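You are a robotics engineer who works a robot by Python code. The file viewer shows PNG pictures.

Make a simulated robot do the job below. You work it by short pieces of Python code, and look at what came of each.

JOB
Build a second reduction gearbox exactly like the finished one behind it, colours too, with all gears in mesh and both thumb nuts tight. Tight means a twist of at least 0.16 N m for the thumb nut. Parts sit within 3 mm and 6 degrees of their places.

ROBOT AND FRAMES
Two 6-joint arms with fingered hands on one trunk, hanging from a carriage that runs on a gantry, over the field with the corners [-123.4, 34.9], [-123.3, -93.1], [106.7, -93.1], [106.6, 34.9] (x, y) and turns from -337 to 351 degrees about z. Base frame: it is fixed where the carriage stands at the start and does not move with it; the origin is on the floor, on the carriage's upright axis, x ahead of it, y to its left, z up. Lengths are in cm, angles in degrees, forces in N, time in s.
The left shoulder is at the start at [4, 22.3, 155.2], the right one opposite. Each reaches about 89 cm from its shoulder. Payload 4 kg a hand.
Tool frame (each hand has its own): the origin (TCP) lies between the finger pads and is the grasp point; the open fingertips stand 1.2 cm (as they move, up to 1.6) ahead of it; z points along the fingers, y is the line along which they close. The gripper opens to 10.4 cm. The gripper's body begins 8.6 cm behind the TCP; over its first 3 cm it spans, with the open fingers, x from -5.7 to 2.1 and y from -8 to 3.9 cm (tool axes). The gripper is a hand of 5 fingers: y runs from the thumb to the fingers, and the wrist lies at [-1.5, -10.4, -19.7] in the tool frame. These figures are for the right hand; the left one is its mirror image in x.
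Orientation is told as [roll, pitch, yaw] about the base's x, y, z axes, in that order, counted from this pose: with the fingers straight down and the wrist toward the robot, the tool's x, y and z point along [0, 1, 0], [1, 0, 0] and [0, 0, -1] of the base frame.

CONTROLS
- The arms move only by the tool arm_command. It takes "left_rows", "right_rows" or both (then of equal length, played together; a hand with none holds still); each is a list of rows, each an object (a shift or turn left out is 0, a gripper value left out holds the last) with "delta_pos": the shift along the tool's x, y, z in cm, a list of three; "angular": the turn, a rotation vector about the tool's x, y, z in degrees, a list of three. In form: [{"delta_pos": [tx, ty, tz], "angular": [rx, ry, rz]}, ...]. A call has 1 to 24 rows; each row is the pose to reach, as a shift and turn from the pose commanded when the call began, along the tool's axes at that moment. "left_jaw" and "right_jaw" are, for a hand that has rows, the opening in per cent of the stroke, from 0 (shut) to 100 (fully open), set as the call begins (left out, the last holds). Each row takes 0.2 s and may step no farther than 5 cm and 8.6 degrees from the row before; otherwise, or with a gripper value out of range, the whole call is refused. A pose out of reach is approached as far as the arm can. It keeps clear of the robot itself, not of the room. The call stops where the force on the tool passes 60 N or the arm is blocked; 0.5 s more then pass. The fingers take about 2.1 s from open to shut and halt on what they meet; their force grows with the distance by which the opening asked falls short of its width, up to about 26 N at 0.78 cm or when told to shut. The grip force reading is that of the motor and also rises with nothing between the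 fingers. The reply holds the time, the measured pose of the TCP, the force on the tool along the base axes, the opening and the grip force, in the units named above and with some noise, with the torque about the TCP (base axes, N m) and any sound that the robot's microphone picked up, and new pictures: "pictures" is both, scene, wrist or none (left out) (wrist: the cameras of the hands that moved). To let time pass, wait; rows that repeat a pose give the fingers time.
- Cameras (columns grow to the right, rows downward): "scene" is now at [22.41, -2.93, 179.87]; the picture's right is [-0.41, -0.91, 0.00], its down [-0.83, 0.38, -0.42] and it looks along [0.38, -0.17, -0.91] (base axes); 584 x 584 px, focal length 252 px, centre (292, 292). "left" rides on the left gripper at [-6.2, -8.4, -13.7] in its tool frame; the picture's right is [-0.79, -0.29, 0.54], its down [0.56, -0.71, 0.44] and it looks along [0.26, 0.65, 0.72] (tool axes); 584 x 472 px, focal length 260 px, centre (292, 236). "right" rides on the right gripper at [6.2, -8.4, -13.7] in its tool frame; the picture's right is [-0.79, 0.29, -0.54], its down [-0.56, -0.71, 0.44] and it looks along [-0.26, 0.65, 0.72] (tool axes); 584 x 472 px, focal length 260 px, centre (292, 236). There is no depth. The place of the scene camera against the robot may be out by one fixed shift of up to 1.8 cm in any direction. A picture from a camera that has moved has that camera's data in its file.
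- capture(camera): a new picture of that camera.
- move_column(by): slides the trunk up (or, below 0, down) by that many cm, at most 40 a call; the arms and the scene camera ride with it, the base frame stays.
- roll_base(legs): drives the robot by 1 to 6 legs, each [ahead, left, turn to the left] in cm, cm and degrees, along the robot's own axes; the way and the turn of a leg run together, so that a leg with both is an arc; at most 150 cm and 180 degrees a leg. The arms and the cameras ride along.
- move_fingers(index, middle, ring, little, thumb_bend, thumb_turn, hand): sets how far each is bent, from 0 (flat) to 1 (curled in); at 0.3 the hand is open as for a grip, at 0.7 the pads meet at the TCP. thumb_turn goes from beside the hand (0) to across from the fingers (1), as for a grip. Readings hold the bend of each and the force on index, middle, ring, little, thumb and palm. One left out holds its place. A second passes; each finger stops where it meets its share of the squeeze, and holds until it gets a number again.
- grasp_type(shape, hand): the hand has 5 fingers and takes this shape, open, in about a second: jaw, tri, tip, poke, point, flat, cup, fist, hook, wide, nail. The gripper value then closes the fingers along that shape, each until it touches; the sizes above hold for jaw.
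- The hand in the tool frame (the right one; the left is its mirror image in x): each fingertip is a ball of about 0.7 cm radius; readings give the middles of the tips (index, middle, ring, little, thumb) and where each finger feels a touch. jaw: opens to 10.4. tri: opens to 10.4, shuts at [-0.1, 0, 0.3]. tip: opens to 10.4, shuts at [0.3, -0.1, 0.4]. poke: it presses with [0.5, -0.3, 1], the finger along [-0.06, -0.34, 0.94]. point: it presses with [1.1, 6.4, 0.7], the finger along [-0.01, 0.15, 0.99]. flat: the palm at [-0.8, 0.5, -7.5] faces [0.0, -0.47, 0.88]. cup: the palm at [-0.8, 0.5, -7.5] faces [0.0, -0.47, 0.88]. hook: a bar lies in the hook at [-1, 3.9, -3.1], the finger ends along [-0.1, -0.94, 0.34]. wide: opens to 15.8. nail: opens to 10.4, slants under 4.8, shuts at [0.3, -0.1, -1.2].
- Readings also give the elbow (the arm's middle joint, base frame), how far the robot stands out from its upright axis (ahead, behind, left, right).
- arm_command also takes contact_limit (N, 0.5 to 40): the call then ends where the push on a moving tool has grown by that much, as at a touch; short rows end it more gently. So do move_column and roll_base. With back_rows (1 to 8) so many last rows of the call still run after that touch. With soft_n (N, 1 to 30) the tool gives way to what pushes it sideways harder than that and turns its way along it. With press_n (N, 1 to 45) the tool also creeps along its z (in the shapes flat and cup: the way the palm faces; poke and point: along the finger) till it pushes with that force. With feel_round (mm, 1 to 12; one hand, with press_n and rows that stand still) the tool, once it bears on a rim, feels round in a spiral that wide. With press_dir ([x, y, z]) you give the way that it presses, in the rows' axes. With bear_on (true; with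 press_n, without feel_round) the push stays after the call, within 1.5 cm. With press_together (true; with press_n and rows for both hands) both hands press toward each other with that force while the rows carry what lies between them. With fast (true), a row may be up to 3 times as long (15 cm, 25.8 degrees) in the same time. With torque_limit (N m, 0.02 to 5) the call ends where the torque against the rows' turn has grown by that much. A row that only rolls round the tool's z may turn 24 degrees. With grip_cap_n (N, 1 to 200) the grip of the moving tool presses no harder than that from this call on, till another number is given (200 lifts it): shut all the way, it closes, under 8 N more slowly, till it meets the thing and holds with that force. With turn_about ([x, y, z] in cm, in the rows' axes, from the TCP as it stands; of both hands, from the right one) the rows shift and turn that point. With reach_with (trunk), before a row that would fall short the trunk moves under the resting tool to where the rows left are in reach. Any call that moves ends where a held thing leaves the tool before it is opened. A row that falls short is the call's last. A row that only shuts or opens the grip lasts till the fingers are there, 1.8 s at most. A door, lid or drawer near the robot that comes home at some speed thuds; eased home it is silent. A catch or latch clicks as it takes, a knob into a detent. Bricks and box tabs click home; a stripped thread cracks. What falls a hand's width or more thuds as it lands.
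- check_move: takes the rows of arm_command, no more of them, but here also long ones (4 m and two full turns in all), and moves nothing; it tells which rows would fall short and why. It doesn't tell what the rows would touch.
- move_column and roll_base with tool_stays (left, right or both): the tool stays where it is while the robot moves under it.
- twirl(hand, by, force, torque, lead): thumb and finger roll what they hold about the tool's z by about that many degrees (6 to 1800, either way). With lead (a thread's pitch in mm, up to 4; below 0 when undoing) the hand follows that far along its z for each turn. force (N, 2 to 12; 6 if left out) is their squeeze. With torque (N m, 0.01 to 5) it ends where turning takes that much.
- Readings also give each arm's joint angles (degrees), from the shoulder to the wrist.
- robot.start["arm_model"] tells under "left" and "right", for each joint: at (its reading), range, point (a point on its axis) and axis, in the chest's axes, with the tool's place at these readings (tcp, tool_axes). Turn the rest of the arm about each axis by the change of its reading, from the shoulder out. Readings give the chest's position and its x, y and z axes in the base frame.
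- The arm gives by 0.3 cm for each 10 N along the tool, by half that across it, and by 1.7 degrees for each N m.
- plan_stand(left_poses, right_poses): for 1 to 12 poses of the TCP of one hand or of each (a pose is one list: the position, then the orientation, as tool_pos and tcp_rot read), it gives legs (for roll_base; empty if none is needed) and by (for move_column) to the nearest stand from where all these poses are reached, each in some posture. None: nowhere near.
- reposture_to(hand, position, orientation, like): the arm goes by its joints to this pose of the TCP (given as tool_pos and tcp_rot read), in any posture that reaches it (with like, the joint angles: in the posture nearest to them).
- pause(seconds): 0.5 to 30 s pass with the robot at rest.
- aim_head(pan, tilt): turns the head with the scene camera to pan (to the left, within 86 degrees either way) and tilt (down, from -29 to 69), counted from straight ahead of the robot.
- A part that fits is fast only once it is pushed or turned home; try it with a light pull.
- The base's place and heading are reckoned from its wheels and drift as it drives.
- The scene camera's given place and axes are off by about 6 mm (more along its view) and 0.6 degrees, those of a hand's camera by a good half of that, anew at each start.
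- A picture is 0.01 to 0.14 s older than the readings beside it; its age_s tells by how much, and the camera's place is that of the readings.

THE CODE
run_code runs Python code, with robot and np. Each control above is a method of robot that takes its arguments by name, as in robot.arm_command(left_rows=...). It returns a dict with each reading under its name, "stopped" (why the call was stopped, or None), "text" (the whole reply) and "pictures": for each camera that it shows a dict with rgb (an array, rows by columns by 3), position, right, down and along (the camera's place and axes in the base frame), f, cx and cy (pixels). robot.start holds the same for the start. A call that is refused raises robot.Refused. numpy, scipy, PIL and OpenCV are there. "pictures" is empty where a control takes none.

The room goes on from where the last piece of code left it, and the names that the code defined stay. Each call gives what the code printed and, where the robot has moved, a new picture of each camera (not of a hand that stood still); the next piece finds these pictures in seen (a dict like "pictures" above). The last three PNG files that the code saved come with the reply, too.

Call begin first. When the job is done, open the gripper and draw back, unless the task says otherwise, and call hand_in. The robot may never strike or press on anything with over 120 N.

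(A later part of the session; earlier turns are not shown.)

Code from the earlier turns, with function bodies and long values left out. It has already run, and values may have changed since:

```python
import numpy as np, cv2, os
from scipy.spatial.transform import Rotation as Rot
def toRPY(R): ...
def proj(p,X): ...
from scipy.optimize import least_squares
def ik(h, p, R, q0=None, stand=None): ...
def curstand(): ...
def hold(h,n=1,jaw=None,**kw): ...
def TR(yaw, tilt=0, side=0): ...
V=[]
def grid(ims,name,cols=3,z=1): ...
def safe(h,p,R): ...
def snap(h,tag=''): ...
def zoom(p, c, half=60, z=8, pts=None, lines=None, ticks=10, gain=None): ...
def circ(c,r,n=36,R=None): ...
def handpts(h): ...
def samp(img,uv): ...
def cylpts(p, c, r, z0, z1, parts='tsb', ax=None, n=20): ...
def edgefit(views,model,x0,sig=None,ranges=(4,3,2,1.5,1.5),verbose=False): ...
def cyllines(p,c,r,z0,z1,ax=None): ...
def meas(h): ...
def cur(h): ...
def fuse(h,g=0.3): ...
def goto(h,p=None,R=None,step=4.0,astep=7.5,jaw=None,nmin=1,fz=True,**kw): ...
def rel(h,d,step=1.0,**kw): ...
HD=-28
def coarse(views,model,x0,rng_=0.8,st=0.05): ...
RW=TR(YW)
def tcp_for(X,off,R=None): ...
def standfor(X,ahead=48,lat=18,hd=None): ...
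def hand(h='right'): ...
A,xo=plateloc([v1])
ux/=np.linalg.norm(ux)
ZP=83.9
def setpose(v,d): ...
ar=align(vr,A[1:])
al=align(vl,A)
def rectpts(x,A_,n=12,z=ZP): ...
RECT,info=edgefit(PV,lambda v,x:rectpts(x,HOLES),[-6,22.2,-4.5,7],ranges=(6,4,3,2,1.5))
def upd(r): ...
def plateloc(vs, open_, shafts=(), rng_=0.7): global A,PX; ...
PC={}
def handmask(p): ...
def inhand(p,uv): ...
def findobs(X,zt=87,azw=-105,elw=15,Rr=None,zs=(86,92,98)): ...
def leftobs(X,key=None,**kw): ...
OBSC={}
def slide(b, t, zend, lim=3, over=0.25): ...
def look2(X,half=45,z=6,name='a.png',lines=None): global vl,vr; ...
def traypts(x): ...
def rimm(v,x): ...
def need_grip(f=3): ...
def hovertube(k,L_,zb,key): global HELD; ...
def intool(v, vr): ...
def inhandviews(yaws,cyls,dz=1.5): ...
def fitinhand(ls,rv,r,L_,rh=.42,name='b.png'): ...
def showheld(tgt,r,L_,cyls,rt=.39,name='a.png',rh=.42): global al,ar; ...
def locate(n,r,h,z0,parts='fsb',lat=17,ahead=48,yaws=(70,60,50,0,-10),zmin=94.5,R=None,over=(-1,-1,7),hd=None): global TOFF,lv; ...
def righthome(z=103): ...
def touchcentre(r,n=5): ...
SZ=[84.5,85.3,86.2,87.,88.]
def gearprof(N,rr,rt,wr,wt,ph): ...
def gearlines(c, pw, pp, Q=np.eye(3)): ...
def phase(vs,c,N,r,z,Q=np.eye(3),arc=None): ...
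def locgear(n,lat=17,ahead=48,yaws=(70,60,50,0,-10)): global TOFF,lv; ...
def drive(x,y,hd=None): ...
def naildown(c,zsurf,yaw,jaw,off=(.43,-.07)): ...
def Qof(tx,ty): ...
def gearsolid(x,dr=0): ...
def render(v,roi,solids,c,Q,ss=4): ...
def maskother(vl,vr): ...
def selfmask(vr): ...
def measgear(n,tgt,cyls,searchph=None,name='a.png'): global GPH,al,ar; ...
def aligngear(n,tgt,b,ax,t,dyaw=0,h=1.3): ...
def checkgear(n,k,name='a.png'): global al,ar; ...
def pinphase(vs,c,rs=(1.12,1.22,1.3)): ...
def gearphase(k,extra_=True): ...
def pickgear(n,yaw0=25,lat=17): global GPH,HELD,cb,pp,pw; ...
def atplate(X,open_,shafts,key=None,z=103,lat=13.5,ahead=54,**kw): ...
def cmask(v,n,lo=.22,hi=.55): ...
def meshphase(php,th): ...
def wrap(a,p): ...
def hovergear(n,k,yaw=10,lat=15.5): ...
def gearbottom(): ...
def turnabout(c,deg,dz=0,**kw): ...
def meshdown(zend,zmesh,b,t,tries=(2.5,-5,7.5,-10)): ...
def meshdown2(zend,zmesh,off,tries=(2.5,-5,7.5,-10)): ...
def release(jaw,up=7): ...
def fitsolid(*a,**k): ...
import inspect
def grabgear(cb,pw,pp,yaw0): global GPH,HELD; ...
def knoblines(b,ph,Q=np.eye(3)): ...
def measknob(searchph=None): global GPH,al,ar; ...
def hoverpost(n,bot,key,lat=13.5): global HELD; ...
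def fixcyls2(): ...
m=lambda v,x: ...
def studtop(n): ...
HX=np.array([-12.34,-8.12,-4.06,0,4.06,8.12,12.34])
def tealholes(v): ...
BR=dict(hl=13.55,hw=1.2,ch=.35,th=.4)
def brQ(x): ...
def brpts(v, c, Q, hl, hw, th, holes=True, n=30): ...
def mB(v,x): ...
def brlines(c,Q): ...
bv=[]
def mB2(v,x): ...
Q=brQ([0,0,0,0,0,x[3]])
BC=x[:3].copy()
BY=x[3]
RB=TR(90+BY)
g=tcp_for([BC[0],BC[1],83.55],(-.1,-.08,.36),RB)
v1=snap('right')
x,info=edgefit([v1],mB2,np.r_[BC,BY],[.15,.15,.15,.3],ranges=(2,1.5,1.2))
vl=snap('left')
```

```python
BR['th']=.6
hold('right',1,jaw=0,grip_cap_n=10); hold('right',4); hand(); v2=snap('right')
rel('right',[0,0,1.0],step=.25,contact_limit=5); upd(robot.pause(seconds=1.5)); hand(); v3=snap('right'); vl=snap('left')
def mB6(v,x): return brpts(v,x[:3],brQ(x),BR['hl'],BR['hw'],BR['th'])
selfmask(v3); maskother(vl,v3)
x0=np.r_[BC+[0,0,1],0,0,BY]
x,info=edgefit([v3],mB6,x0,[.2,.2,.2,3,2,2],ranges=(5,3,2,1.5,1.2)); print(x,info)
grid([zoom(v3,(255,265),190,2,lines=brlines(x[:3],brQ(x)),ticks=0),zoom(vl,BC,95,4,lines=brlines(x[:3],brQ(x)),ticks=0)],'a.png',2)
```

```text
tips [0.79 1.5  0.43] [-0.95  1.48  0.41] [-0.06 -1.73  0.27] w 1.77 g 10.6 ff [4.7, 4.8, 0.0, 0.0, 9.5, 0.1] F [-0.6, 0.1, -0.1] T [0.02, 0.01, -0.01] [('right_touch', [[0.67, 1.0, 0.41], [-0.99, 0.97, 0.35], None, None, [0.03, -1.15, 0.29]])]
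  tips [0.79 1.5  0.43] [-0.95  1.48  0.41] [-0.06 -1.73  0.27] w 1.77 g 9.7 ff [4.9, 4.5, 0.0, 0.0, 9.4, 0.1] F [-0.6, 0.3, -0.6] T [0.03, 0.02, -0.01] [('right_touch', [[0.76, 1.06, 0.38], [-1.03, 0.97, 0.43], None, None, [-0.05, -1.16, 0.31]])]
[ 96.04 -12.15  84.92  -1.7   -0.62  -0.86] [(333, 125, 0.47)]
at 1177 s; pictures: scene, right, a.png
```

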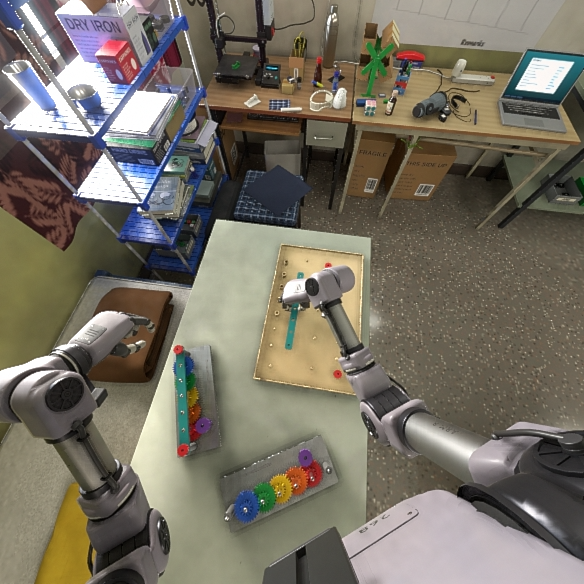

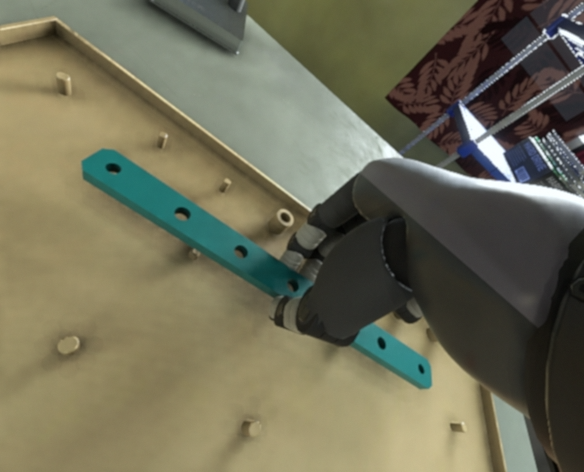

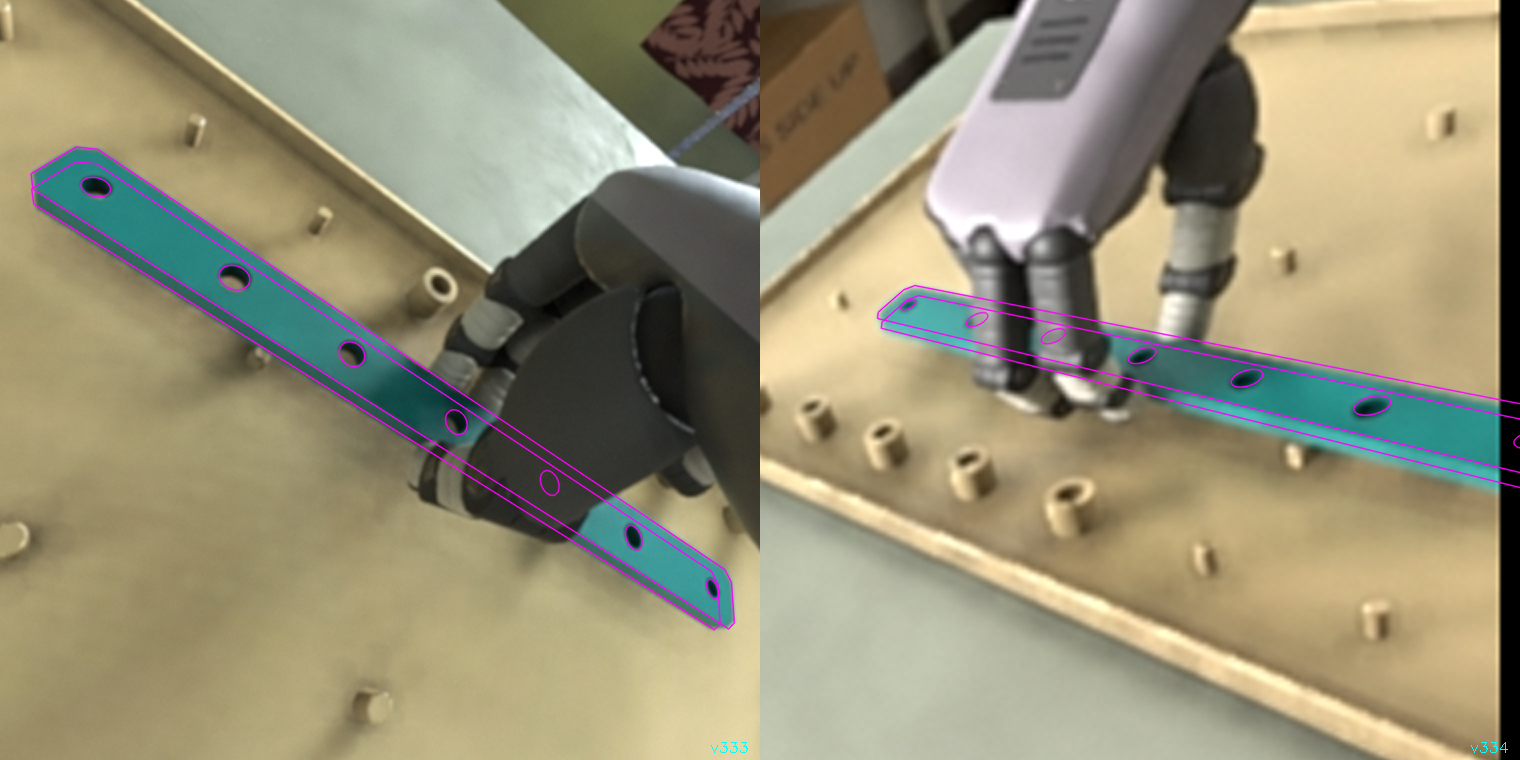

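```python
HB={'c':(x[:3]-v3['pt'])@v3['Rt'],'Q':v3['Rt'].T@brQ(x)}; print(HB)
rel('right',[0,0,12],step=1.5); hand(); need_grip(5)
righthome(104); drive(50,-15,HD); hand(); need_grip(5)
drive(*standfor(A[2],53,14.5))
goto('right',[A[2][0]+6,A[2][1]-4,101],RW); upd(robot.pause(seconds=.5)); v=snap('right'); selfmask(v)
def brmask(v,c,Q,g=.25):
    M=handmask(v).copy(); hl,hw=BR['hl']+g,BR['hw']+g
    cv2.fillConvexPoly(M,cv2.convexHull(proj(v,c+np.array([[a*hl,b_*hw,z] for a in(1,-1) for b_ in(1,-1) for z in(g,-BR['th']-g)])@Q.T).astype(np.int32)),1); return M
w=dict(v); w['mask']=brmask(v,v['pt']+v['Rt']@HB['c'],v['Rt']@HB['Q']); plateloc([w],[],range(4),rng_=.3)
src=inspect.getsource(findobs).replace('def findobs(','def findobs2(').replace("(X+[0,0,7],X-[0,0,3.5],X+ux*6,X-ux*6)","(X+[0,0,3],X-[0,0,3.5],X+ux*14+[0,0,1.5],X-ux*14+[0,0,1.5],X+ux*13-[0,0,3],X-ux*13-[0,0,3])"); exec(src)
cand=findobs2(A[2],zt=90.5,azw=-125,elw=12,zs=(90,95,101)); print([(c[1].round(1),np.round(c[3:],0)) for c in cand]); hand()
```

```text
{'c': array([-0.06, -0.07, -0.08]), 'Q': array([[-1.  , -0.01,  0.01],
       [-0.01,  1.  ,  0.03],
       [-0.01,  0.03, -1.  ]])}
  tips [0.79 1.5  0.43] [-0.95  1.48  0.41] [-0.06 -1.73  0.27] w 1.77 g 10.2 ff [4.9, 4.4, 0.0, 0.1, 9.4, 0.0] F [0.8, -0.3, -0.3] T [0.01, 0.0, -0.01] [('right_touch', [[0.72, 1.04, 0.4], [-0.98, 0.97, 0.41], None, None, [-0.03, -1.3, 0.34]])]
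drive None [ 50.   -14.93 -28.23 138.06] []
  tips [0.59 1.46 0.37] [-0.98  1.53  0.26] [-0.01 -1.85  0.27] w 1.74 g 9.7 ff [5.2, 3.9, 0.0, 0.1, 9.0, 0.0] F [-1.0, 0.0, -0.6] T [-0.02, 0.02, 0.03] [('right_touch', [[0.66, 0.98, 0.43], [-0.98, 1.05, 0.33], None, None, [0.01, -1.1, 0.26]])]
drive None [  8.7   22.25 -27.98 138.03] []
  plate [-0.   -0.07  0.25] 1.03 [(335, 90, 0.45)]
[(array([53. , -3.7, 98. ]), array([-94.,  11.,  29.])), (array([53.6, -3.1, 95.5]), array([-85.,  16.,  29.])), (array([54.2, -2. , 96.2]), array([-89.,  13.,  30.])), (array([58.8,  1.2, 96.6]), array([-102.,   15.,   35.]))]
  tips [0.66 1.52 0.43] [-1.02  1.5   0.37] [-0.01 -1.85  0.27] w 1.6 g 10.4 ff [5.2, 3.1, 0.0, 0.0, 8.3, 0.1] F [0.1, 0.2, 0.2] T [0.02, 0.04, -0.04] [('right_touch', [[0.7, 0.93, 0.38], [-1.07, 0.98, 0.42], None, None, [0.01, -1.18, 0.29]])]
at 1190 s; pictures: scene, right, left
```

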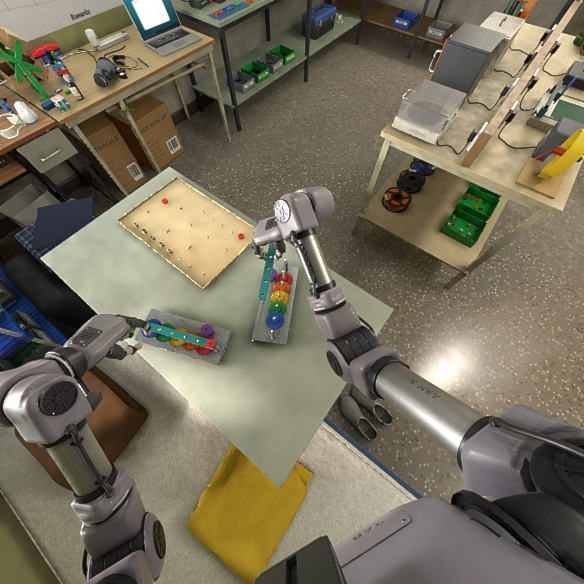

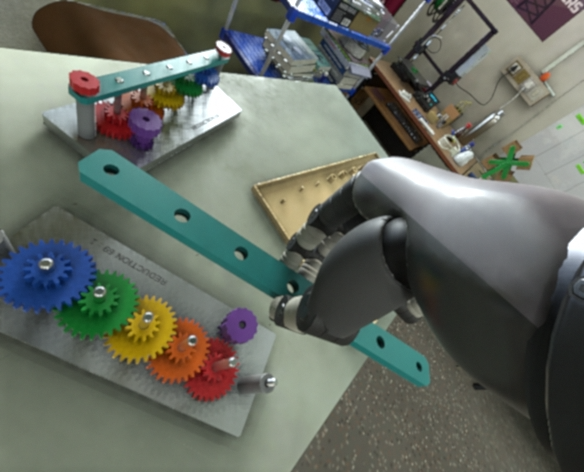

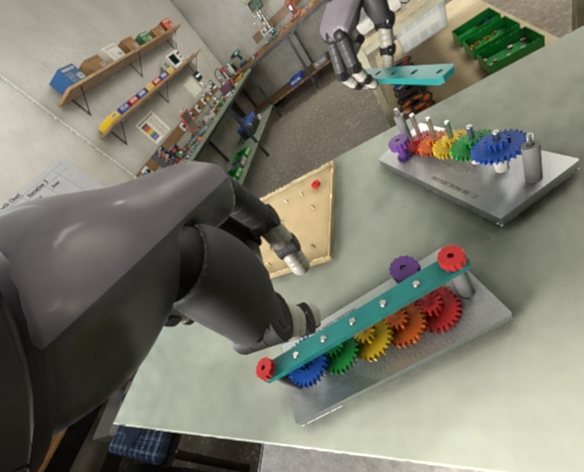

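```python
def bridgemask_views():
    global ar,al
    upd(robot.pause(seconds=.5)); vr=snap('right'); vl=snap('left'); maskother(vl,vr); selfmask(vr); return vr,vl
def brtarget(z):
    # wanted top-face centre and axes (bridge x from stud B to stud A, as it is held)
    a,b_=PC['studA'],PC['studB']; th=np.degrees(np.arctan2(*(A[0]-A[4])[1::-1])); return np.r_[A[2][:2],z],brQ([0,0,0,0,0,th])
def brgoto(c,Qw,**kw):
    R=Qw@HB['Q'].T; return goto('right',c-R@HB['c'],R,**kw)
def mB6(v,x): return brpts(v,x[:3],brQ(x),BR['hl'],BR['hw'],BR['th'])
c_,Qw=brtarget(95); print(toRPY(Qw@HB['Q'].T))
brgoto(c_+[0,0,5],Qw); brgoto(c_,Qw,step=2,contact_limit=4)
seg=np.array([A[2]+ux*s for s in np.linspace(-13.5,13.5,28)]); seg=np.vstack([np.c_[seg[:,:2],np.full(28,z)] for z in(90,92.5,95)])
hp=handpts('left')
for cnd in cand:
    W=cnd[1]+hp[:,:3]@cnd[2].T; print(cnd[1].round(1),(np.linalg.norm(W[:,None]-seg[None],axis=2)-hp[:,3][:,None]).min()-1.1)
OBSC['BR']=(np.array(curstand()),cand[0]); leftobs(A[2],'BR')
vr,vl=bridgemask_views()
c0=vr['pt']+vr['Rt']@HB['c']; Q0=vr['Rt']@HB['Q']
grid([zoom(v,c0-[0,0,3],190,2,lines=brlines(c0,Q0)+sum([cyllines(v,c,r,z0,z1) for c,r,z0,z1 in fixcyls2()],[]),ticks=0) for v in(vr,vl)],'a.png',2)
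```

```text
[ 0.67 -1.7  29.7 ]
[53.  -3.7 98. ] 7.124468079994241
[53.6 -3.1 95.5] 7.728734550913762
[54.2 -2.  96.2] 8.786578799770476
[58.8  1.2 96.6] 14.477086182933485
  obs az -94 el 11 d 29 [52.95 -3.67 97.96]
at 1197 s; pictures: scene, right, left, a.png
```

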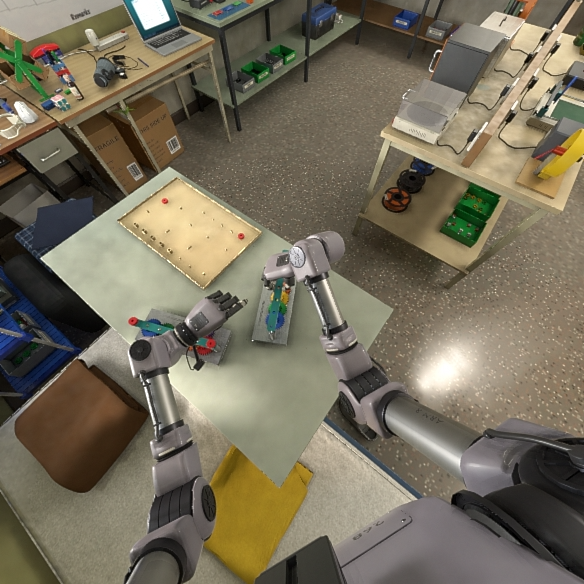

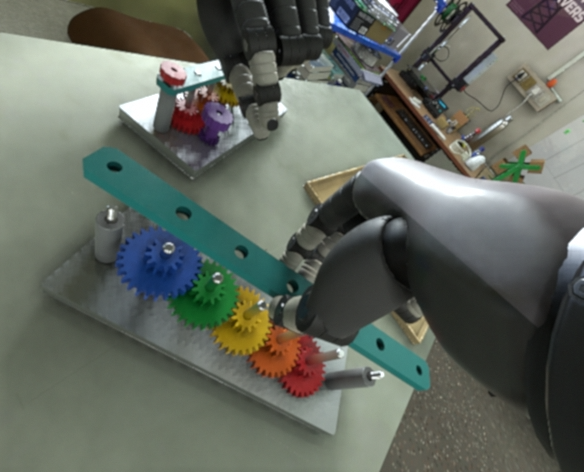

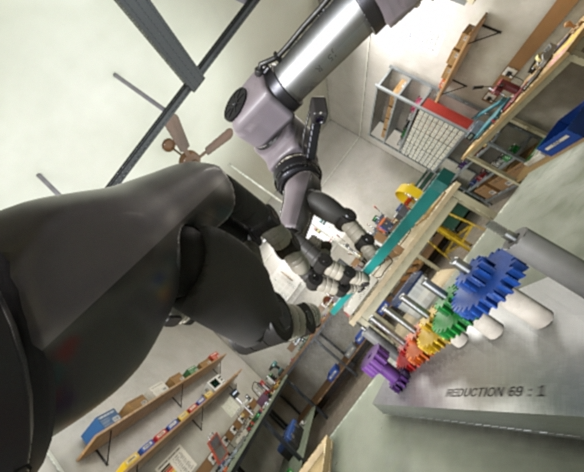

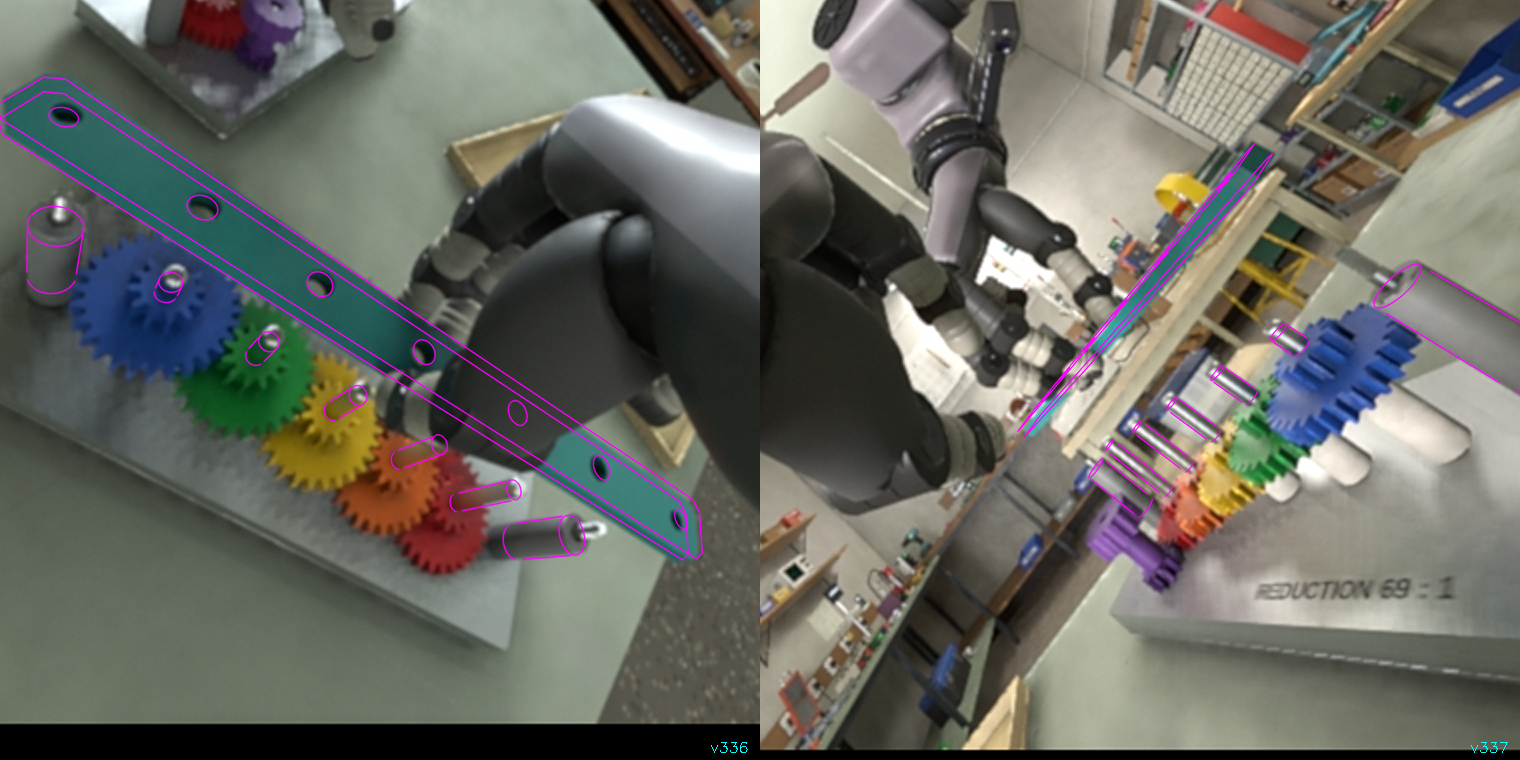

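```python
print(RECT)
def align2(v,model,sp=.12,sa=.2,ranges=(2.5,1.8,1.2)):
    d=np.zeros(6); sg=np.array([sp]*3+[sa]*3)
    if 'F' not in v: v['F']=cv2.GaussianBlur(v['rgb'].astype(np.float32),(0,0),0.5)
    for rg in ranges:
        q=setpose(v,d); X,Tn=model(q); uv=proj(q,X); t=proj(q,X+Tn*.01)-uv; t/=np.linalg.norm(t,axis=1)[:,None]; nn=np.c_[-t[:,1],t[:,0]]
        ss=np.arange(-rg,rg+.01,.125); Q=uv[:,None]+nn[:,None]*ss[None,:,None]
        g=np.linalg.norm(samp(v['F'],Q+nn[:,None]*.6)-samp(v['F'],Q-nn[:,None]*.6),axis=2); k=g.argmax(1)
        ok=(k>0)&(k<len(ss)-1)&(g.max(1)>8)&~inhand(v,uv)&(uv[:,0]>4)&(uv[:,0]<580)&(uv[:,1]>4)&(uv[:,1]<468)
        Xo,e,no=X[ok],(uv+nn*ss[k][:,None])[ok],nn[ok]
        f=lambda d:np.r_[((proj(setpose(v,d),Xo)-e)*no).sum(1)/.7,d/sg]
        o=least_squares(f,d,loss='soft_l1'); d=o.x
    q=setpose(v,d); print('  align2',v['cam'],d,len(Xo),round(float(np.sqrt(np.mean((o.fun[:-6]*.7)**2))),2))
    dR=np.array([q['right'],q['down'],q['along']]).T@np.array([v['right'],v['down'],v['along']]); q['Rt']=dR@v['Rt']; q['pt']=q['position']+dR@(v['pt']-v['position']); return q
ZPOST=89.62
def platemodel(v):
    L_=[cylpts(v,A[i],.39,SZ[i],90.25,'s',n=16) for i in range(5)]
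    for n in('studA','studB'): L_+=[cylpts(v,PC[n],.8,ZP+.2,ZPOST,'s',n=24),cylpts(v,PC[n],.8,ZPOST,ZPOST,'t',n=16),cylpts(v,PC[n],.29,89.8,90.9,'s',n=10)]
    L_.append(rectpts(RECT,A,10))
    return np.vstack([l[0] for l in L_]),np.vstack([l[1] for l in L_])
def measbridge(name='a.png',ranges=(4,3,2,1.5,1.2)):
    global ar,al
    vr,vl=bridgemask_views(); c0=vr['pt']+vr['Rt']@HB['c']; Q0=vr['Rt']@HB['Q']; vv=[]
    for v in(vr,vl):
        w=dict(v); w['mask']=brmask(v,c0,Q0); a=align2(w,platemodel); a['mask']=v['mask']; vv.append(a)
    ar,al=vv; c0=ar['pt']+ar['Rt']@HB['c']; Q0=ar['Rt']@HB['Q']; x0=np.r_[c0,Rot.from_matrix(Q0).as_euler('xyz',degrees=True)]
    x,info=edgefit(vv,mB6,x0,[.2,.2,.2,2,1.5,1.5],ranges=ranges); c=x[:3]; Q=brQ(x)
    HB['c']=(c-ar['pt'])@ar['Rt']; HB['Q']=ar['Rt'].T@Q
    eA=c+Q@[HX[6],0,-.6]-np.r_[A[2][:2]+(A[0]-A[2])[:2]/8.12*HX[6],91.1]; eB=c+Q@[HX[0],0,-.6]-np.r_[A[2][:2]+(A[4]-A[2])[:2]/8.12*HX[6],91.1]
    print('  bridge',x,info,'\n  end A',eA,'end B',eB,'in tool',HB['c'])
    L_=lambda v:brlines(c,Q)+sum([cyllines(v,c_,r,z0,z1) for c_,r,z0,z1 in [(A[i],.39,SZ[i],90.45) for i in range(5)]+[(PC[n],r,z0,z1) for n in('studA','studB') for r,z0,z1 in((.8,86,ZPOST),(.29,ZPOST,91.1))]],[])
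    grid([zoom(v,np.r_[PC[n][:2]*.9+A[2][:2]*.1,91.2],40,5,lines=L_(v),ticks=0) for v in vv for n in('studB','studA')],name,4); return c,Q
c_,Qw=brtarget(93); brgoto(c_,Qw,step=1,contact_limit=4)
c,Q=measbridge(); print(PC['studA']-np.r_[A[2][:2]+(A[0]-A[2])[:2]/8.12*HX[6],91.1],PC['studB']-np.r_[A[2][:2]+(A[4]-A[2])[:2]/8.12*HX[6],91.1])
```

```text
[-5.94 22.12 -4.32  6.74]
  align2 right [ 0.01 -0.08 -0.1   0.01  0.08 -0.03] 112 0.51
  align2 left [ 0.04  0.17  0.16 -0.23  0.09 -0.11] 150 0.5
  bridge [ 48.47 -15.21  92.89   0.5    0.77 -60.49] [(338, 111, 0.4), (339, 36, 0.45)] 
  end A [0.06 0.01 1.02] end B [-0.1   0.03  1.35] in tool [-0.1  -0.08 -0.02]
[-0.01 -0.02 -0.04] [-0.01 -0.   -0.19]
at 1199 s; pictures: scene, right, a.png
```

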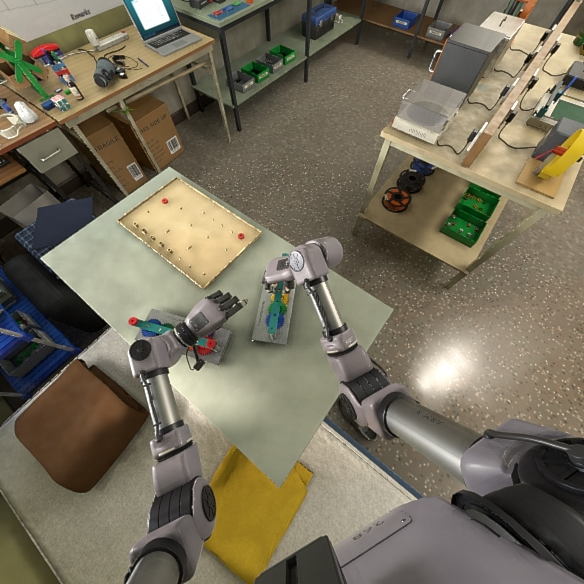

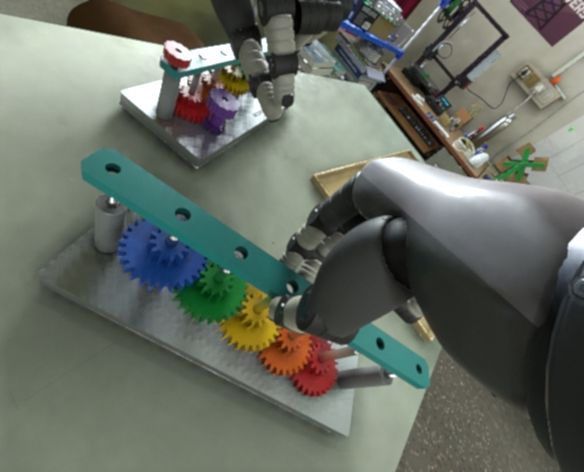

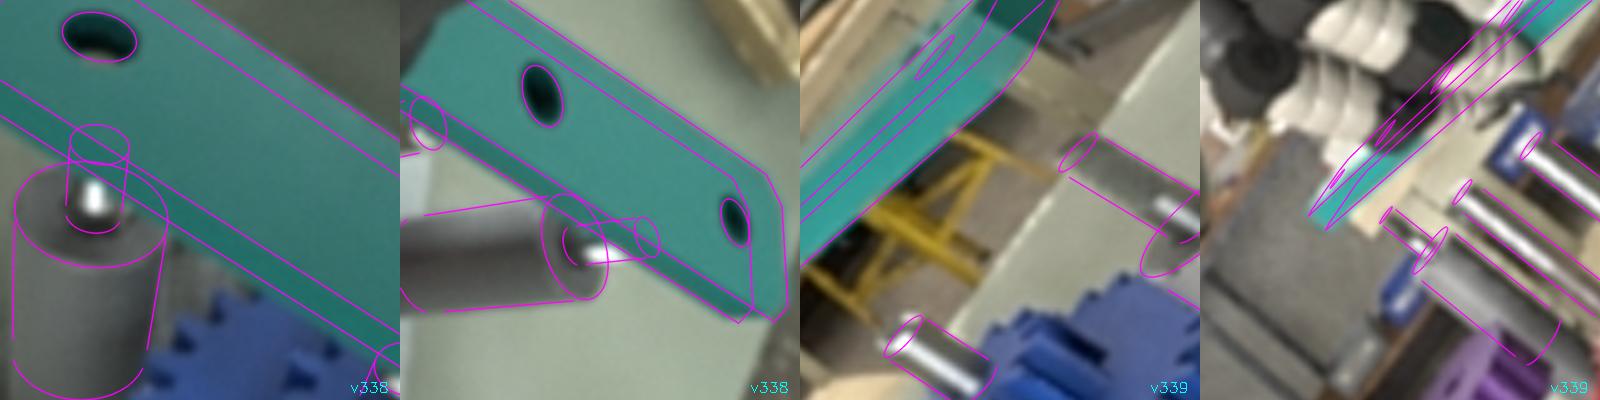

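```python
def brcorrect(c,Q,z,g=1.0,pitch=0,**kw):
    ct,Qt=brtarget(z); Qt=Qt@Rot.from_euler('y',pitch,degrees=True).as_matrix(); dR=Rot.from_rotvec(Rot.from_matrix(Qt@Q.T).as_rotvec()*g).as_matrix(); p,R=cur('right')
    cn=np.r_[c[:2]+g*(ct-c)[:2],z]
    return goto('right',cn+dR@(p-c),dR@R,step=.4,astep=2,fz=False,**kw)
brcorrect(c,Q,92.15,contact_limit=2.5); c,Q=measbridge(); hand()
```

```text
align2 right [ 0.07 -0.07 -0.04 -0.02 -0.04 -0.14] 72 0.44
  align2 left [ 0.01  0.13  0.17 -0.32  0.11 -0.09] 153 0.48
  bridge [ 48.54 -15.29  92.07   1.08  -0.37 -60.5 ] [(340, 110, 0.37), (341, 37, 0.52)] 
  end A [ 0.14 -0.08  0.45] end B [-0.01 -0.06  0.3 ] in tool [-0.09 -0.08 -0.01]
  tips [0.76 1.46 0.41] [-1.02  1.5   0.37] [-0.02 -1.77  0.31] w 1.52 g 9.8 ff [5.0, 3.4, 0.0, 0.0, 8.4, 0.0] F [-0.6, -0.3, -0.4] T [0.0, -0.01, -0.01] [('right_touch', [[0.7, 1.01, 0.49], [-1.0, 1.03, 0.42], None, None, [-0.04, -1.23, 0.21]])]
at 1201 s; pictures: scene, right, a.png
```

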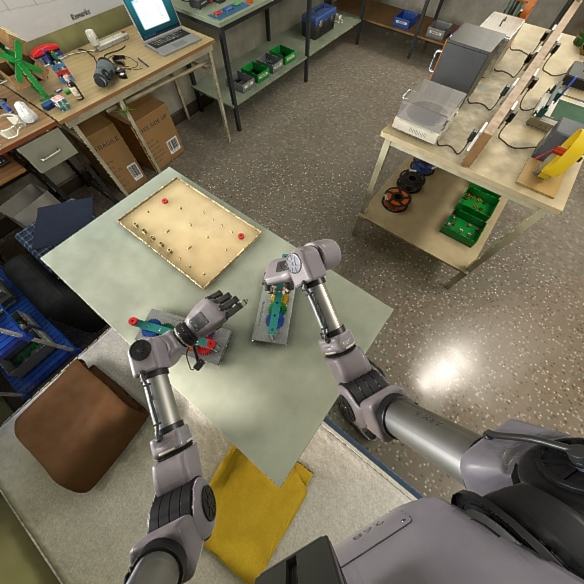

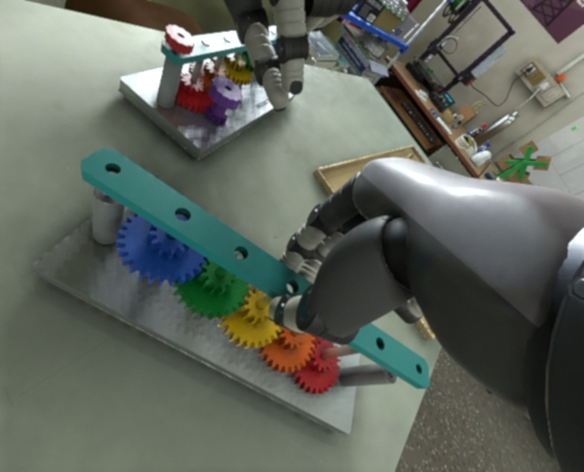

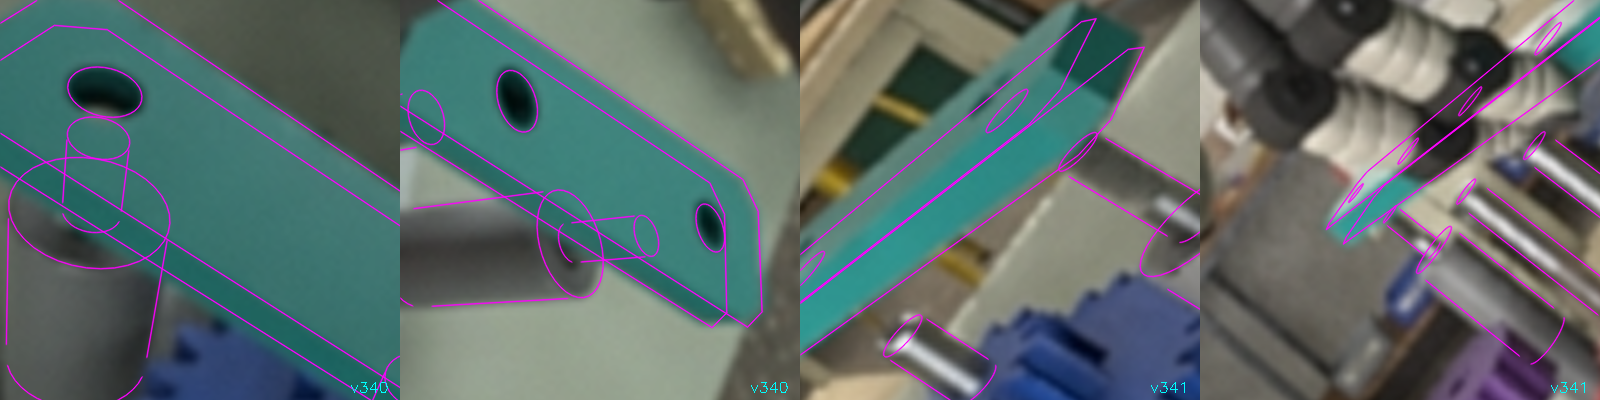

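```python
XB=c+Q@[HX[0],0,-.3]; XA=c+Q@[HX[6],0,-.3]
L_=brlines(c,Q)
grid([zoom(al,XB,40,8),zoom(al,XB,40,8,lines=L_),zoom(al,XA,20,16),zoom(al,XA,20,16,lines=L_)],'a.png',2); print(al['position'],ar['position'])
```

```text
[50.4  13.21 96.09] [ 37.65 -14.35 105.6 ]
at 1201 s; pictures: a.png
```

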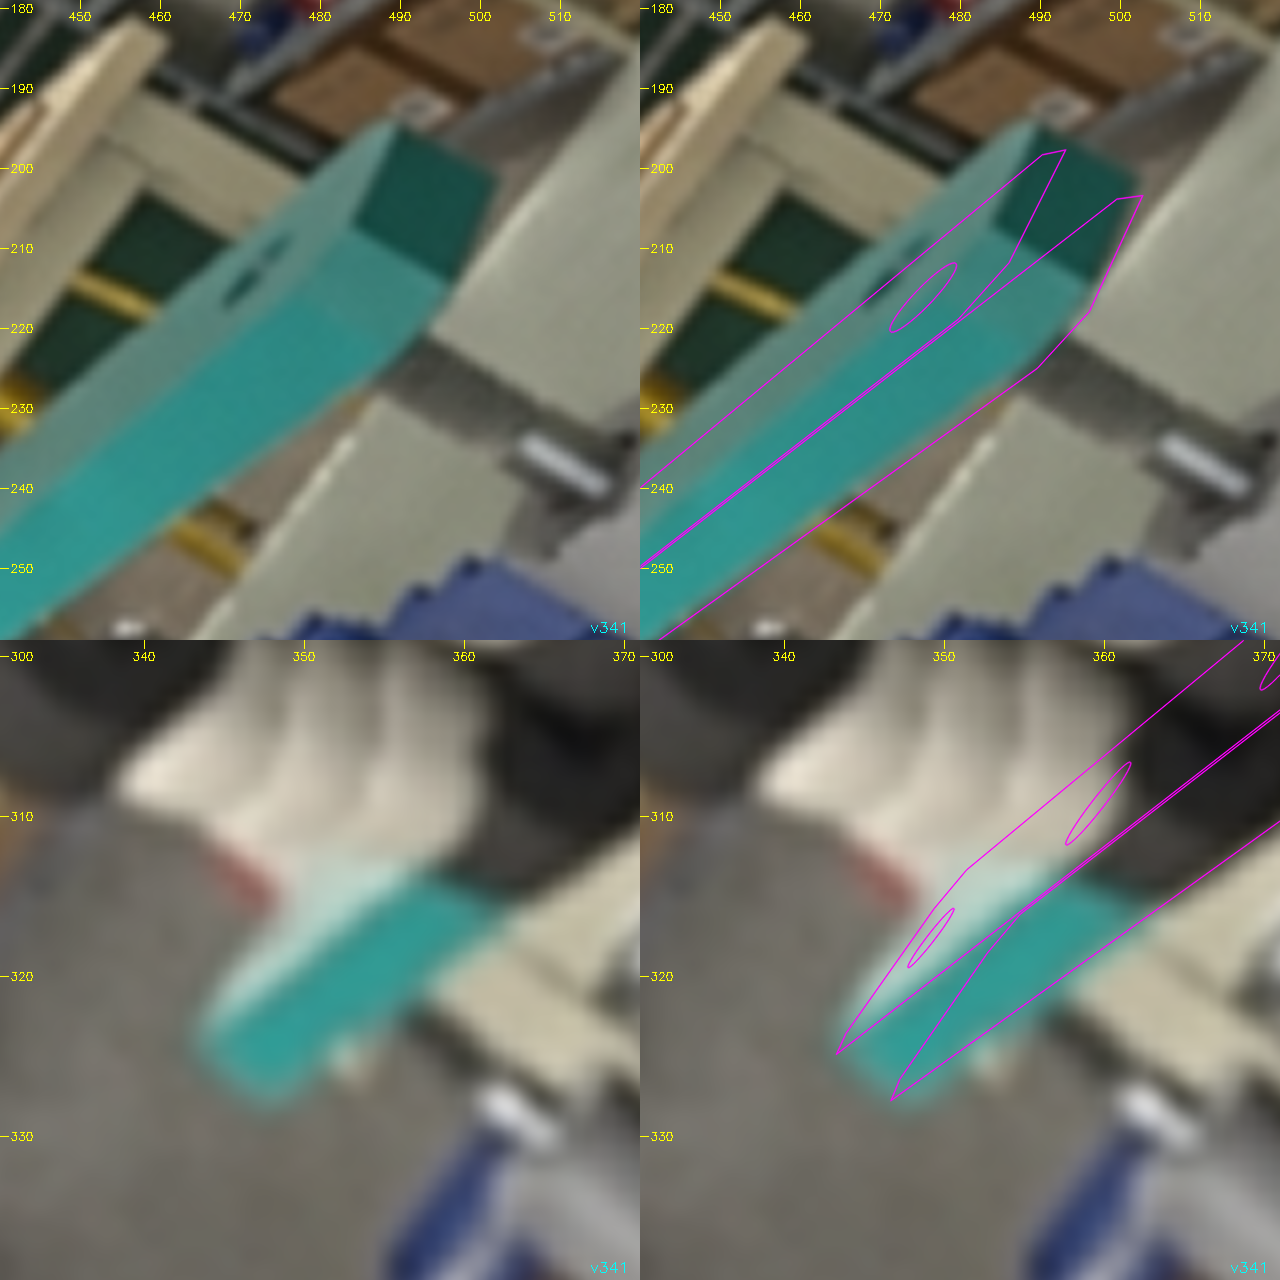

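```python
def brpts2(v,c,Q,hl,hw,th,ch):
    X,T=brpts(v,c,Q,hl,hw,th)
    if v['cam']=='left':
        P_=[];T_=[]
        for y in(-hw+ch,hw-ch):
            for z in np.linspace(-th+.12,-.12,5): P_.append([-hl,y,z]); T_.append([0,0,1])
        for y in np.linspace(-.6,.6,5): P_.append([-hl,y,0]); T_.append([0,1,0])
        for z in np.linspace(-th+.15,-.15,4): P_.append([hl-ch*.5,hw-ch*.3,z]); T_.append([0,0,1])
        for a in np.linspace(10.5,13,6):
            for z in(0,-th): P_.append([a,hw,z]); T_.append([1,0,0])
        X=np.vstack([X,c+np.array(P_)@Q.T]); T=np.vstack([T,np.array(T_,float)@Q.T])
    return X,T
pts=[((-1,-1,0),(490,194.5)),((-1,-1,1),(502,201.3)),((-1,1,0),(484,207)),((-1,1,1),(496,214))]
x0=np.r_[c,Rot.from_matrix(Q).as_euler('xyz',degrees=True),.73,.35]
hr=[(k,u_,v_) for u_,v_,a in tealholes(ar) for k in [int(np.linalg.norm(proj(ar,c+np.outer(HX,Q[:,0]))-[u_,v_],axis=1).argmin())]]; print(hr)
def f(x):
    Q_=brQ(x); o=[(proj(al,x[:3]+Q_@[-13.5,s[1]*(1.1-x[7]),-x[6]*s[2]])-uv)/.4 for s,uv in pts]+[(proj(al,x[:3]+Q_@[HX[0],0,0])-(472.3,213))/.5]
    o+=[(proj(ar,x[:3]+Q_@[HX[k],0,0])-(u_,v_))/.4 for k,u_,v_ in hr]; o+=[(proj(al,x[:3]+Q_@[13.5-x[7]*.5,1.1-x[7]*.3,-x[6]/2])-(345.3,326))/.6]
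    return np.r_[np.concatenate(o),(x-x0)/[.3,.3,.3,2,2,2,.1,.1]]
o=least_squares(f,x0); x1=o.x; print(x1,o.fun.round(1))
x,info=edgefit([ar,al],lambda v,x:brpts2(v,x[:3],brQ(x),13.5,1.1,x[6],x[7]),x1,[.1,.1,.1,1.5,.5,.5,.1,.1],ranges=(2,1.5,1.2)); print(x,info)
BR.update(th=x[6],ch=x[7]); c=x[:3]; Q=brQ(x); L_=brlines(c,Q)
def ends(c,Q):
    return c+Q@[HX[6],0,-BR['th']]-np.r_[A[2][:2]+(A[0]-A[2])[:2]/8.12*HX[6],91.1], c+Q@[HX[0],0,-BR['th']]-np.r_[A[2][:2]+(A[4]-A[2])[:2]/8.12*HX[6],91.1]
print(ends(c,Q))
grid([zoom(al,XB,40,8,lines=L_),zoom(al,XA,20,16,lines=L_),zoom(ar,XB,40,8,lines=L_),zoom(ar,XA,40,8,lines=L_)],'a.png',2)
```

```text
[(0, np.float64(112.67790563381169), np.float64(172.2198023263803)), (1, np.float64(181.8286668300629), np.float64(217.04846608374706)), (2, np.float64(239.65862622588827), np.float64(254.93266315043354))]
[ 48.43 -15.47  92.11   0.76   0.2  -59.9    0.72   0.41] [ 0.4  1.2 -1.   0.6  0.   1.  -0.3  1.1  1.9 -0.3 -5.1 -3.4  0.6  0.4  4.8  2.3  1.3  0.9 -0.4 -0.6  0.1 -0.2  0.3  0.3 -0.1  0.6]
[ 48.46 -15.32  92.22  -0.55   0.01 -60.1    0.78   0.4 ] [(340, 94, 0.43), (341, 93, 0.38)]
(array([ 0.11, -0.08,  0.33]), array([-0.18, -0.14,  0.33]))
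at 1201 s; pictures: a.png
```

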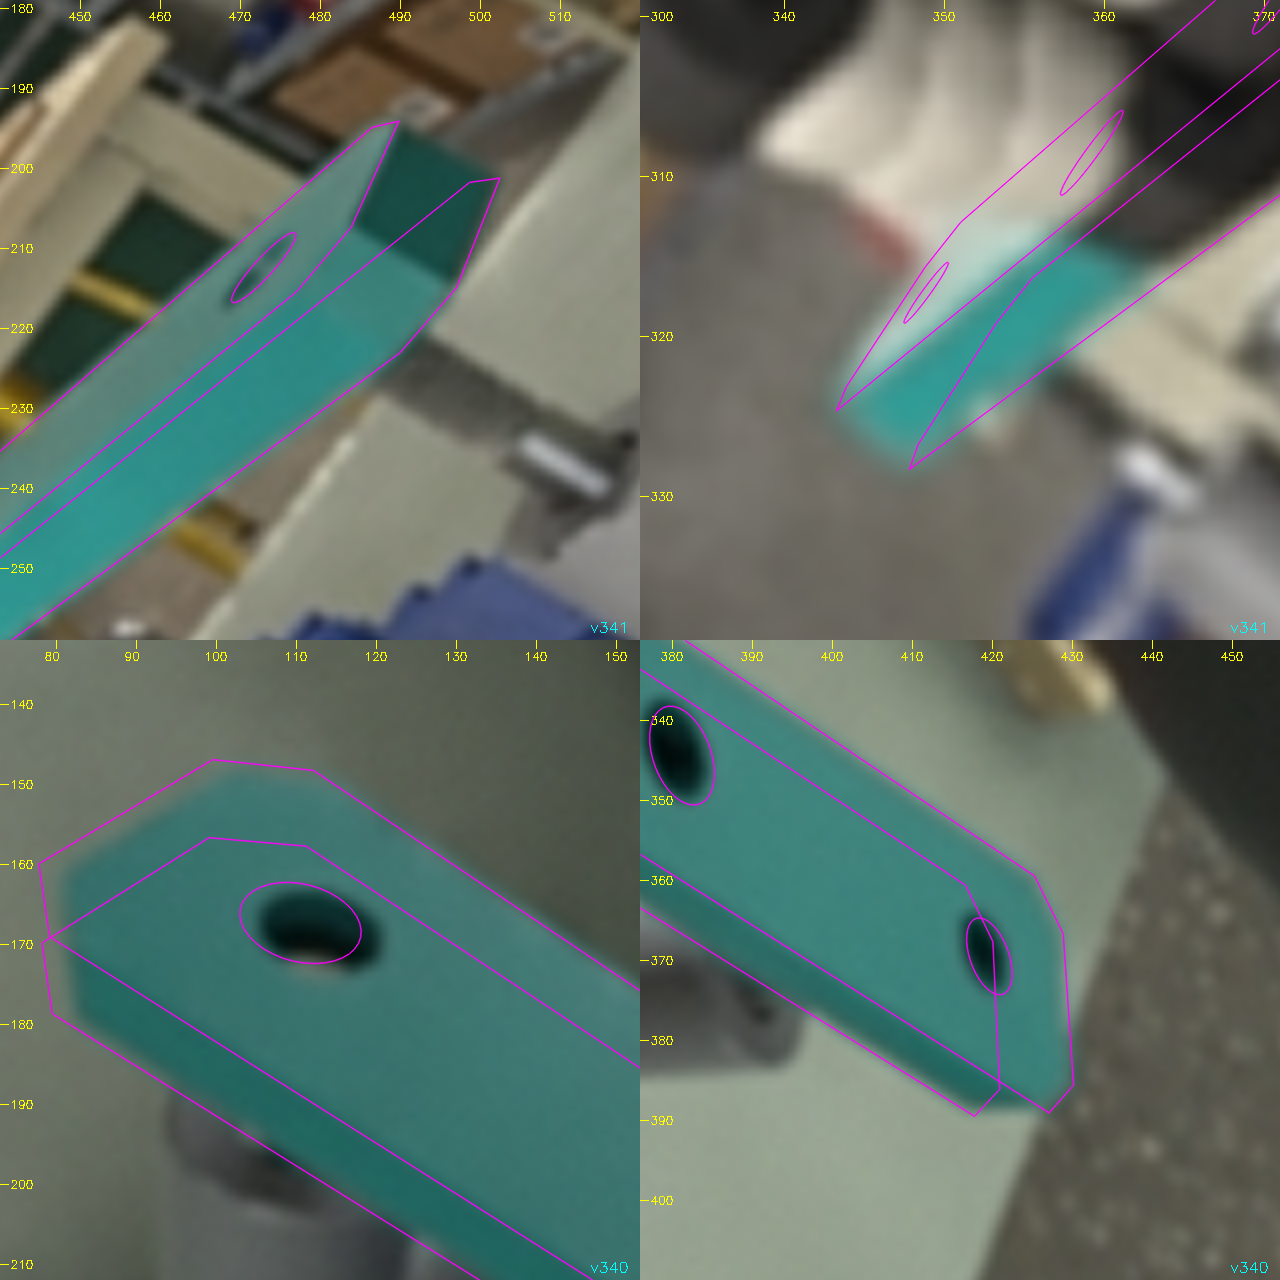

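```python
def findedges(v,q,X,Tn,rg,mask):
    uv=proj(q,X); t=proj(q,X+Tn*.01)-uv; t/=np.linalg.norm(t,axis=1)[:,None]+1e-12; nn=np.c_[-t[:,1],t[:,0]]
    ss=np.arange(-rg,rg+.01,.125); Q=uv[:,None]+nn[:,None]*ss[None,:,None]
    g=np.linalg.norm(samp(v['F'],Q+nn[:,None]*.6)-samp(v['F'],Q-nn[:,None]*.6),axis=2); k=g.argmax(1)
    ok=(k>0)&(k<len(ss)-1)&(g.max(1)>8)&~inhand(dict(v,mask=mask),uv)&(uv[:,0]>4)&(uv[:,0]<580)&(uv[:,1]>4)&(uv[:,1]<468)
    return ok,uv+nn*ss[k][:,None],nn
def jointbridge(vs,x0,sig,ranges=(3,2.5,2,1.5,1.2),csig=(.15,.25)):
    # x: pose(6), th, ch, hl, hw ; then 6 per camera
    n=len(x0); z=np.r_[x0,np.zeros(6*len(vs))]; z0=z.copy(); sg=np.r_[sig,np.tile([csig[0]]*3+[csig[1]]*3,len(vs))]
    for v in vs:
        if 'F' not in v: v['F']=cv2.GaussianBlur(v['rgb'].astype(np.float32),(0,0),0.5)
    bm=lambda v,z:brpts2(v,z[:3],brQ(z),z[8],z[9],z[6],z[7])
    for rg in ranges:
        D=[]
        for i,v in enumerate(vs):
            q=setpose(v,z[n+6*i:n+6*i+6]); X,T=platemodel(q); ok,e,nn=findedges(v,q,X,T,rg,brmask(dict(q,mask=handmask(v)),z[:3],brQ(z),.15)); Xb,Tb=bm(v,z); D.append((X[ok],e[ok],nn[ok],findedges(v,q,Xb,Tb,rg,handmask(v))))
        def f(z,split=False):
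            out=[]
            for i,v in enumerate(vs):
                q=setpose(v,z[n+6*i:n+6*i+6]); X,e,nn,(ok,eb,nb)=D[i]; Xb=bm(v,z)[0]
                if len(Xb)!=len(ok): Xb=bm(v,z_)[0]
                out+=[((proj(q,X)-e)*nn).sum(1),((proj(q,Xb)-eb)*nb).sum(1)[ok]]
            return out if split else np.r_[np.concatenate(out)/.6,(z-z0)/sg]
        z_=z.copy(); z=least_squares(f,z,loss='soft_l1').x
    print('  pose',z[:6],'size',z[6:10],'cams',z[n:].reshape(-1,6).round(2).tolist(),[(len(a),round(float(np.sqrt(np.mean(a**2))),2)) for a in f(z,True)])
    return z[:n],[setpose(v,z[n+6*i:n+6*i+6]) for i,v in enumerate(vs)]
def showbr(qs,x,name='a.png'):
    c=x[:3]; Q=brQ(x); BR.update(th=x[6],ch=x[7],hl=x[8],hw=x[9]); print('  ends A,B',ends(c,Q))
    L_=lambda v:brlines(c,Q)+sum([cyllines(v,c_,r,z0,z1) for c_,r,z0,z1 in [(A[i],.39,SZ[i],90.45) for i in range(5)]+[(PC[n],r,z0,z1) for n in('studA','studB') for r,z0,z1 in((.8,ZP,ZPOST),(.29,ZPOST,91.1))]],[])
    grid([zoom(v,np.r_[PC[n][:2]*.95+A[2][:2]*.05,90.7],h_,320//h_,lines=L_(v),ticks=0) for v,n,h_ in((qs[0],'studB',53),(qs[0],'studA',53),(qs[1],'studB',53),(qs[1],'studA',26))],name,2)
xa,qa=jointbridge([V[338],V[339]],[48.47,-15.21,92.95,0,.77,-60.4,.73,.4,13.5,1.1],[.3,.3,.3,2,1,1,.1,.05,.1,.05]); showbr(qa,xa,'b.png')
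xb,qb=jointbridge([V[340],V[341]],[48.5,-15.27,92.15,0,-.1,-60.3,.73,.4,13.5,1.1],[.3,.3,.3,2,1,1,.1,.05,.1,.05]); showbr(qb,xb)
```

```text
pose [ 48.46 -15.23  92.99   0.75   0.98 -60.34] size [ 0.78  0.43 13.54  1.11] cams [[-0.05, -0.15, -0.03, 0.24, 0.14, 0.13], [-0.02, 0.04, 0.09, -0.34, 0.01, -0.17]] [(108, 0.55), (119, 0.4), (154, 0.54), (87, 0.42)]
  ends A,B (array([0.08, 0.02, 0.9 ]), array([-0.13,  0.  ,  1.32]))
  pose [ 48.51 -15.3   92.22  -0.47  -0.   -60.35] size [ 0.78  0.43 13.54  1.11] cams [[-0.02, -0.12, 0.05, 0.24, 0.08, 0.14], [-0.01, 0.06, 0.11, -0.35, 0.05, -0.14]] [(71, 0.53), (120, 0.35), (156, 0.54), (88, 0.36)]
  ends A,B (array([ 0.12, -0.08,  0.34]), array([-0.08, -0.09,  0.34]))
at 1201 s; pictures: b.png, a.png
```

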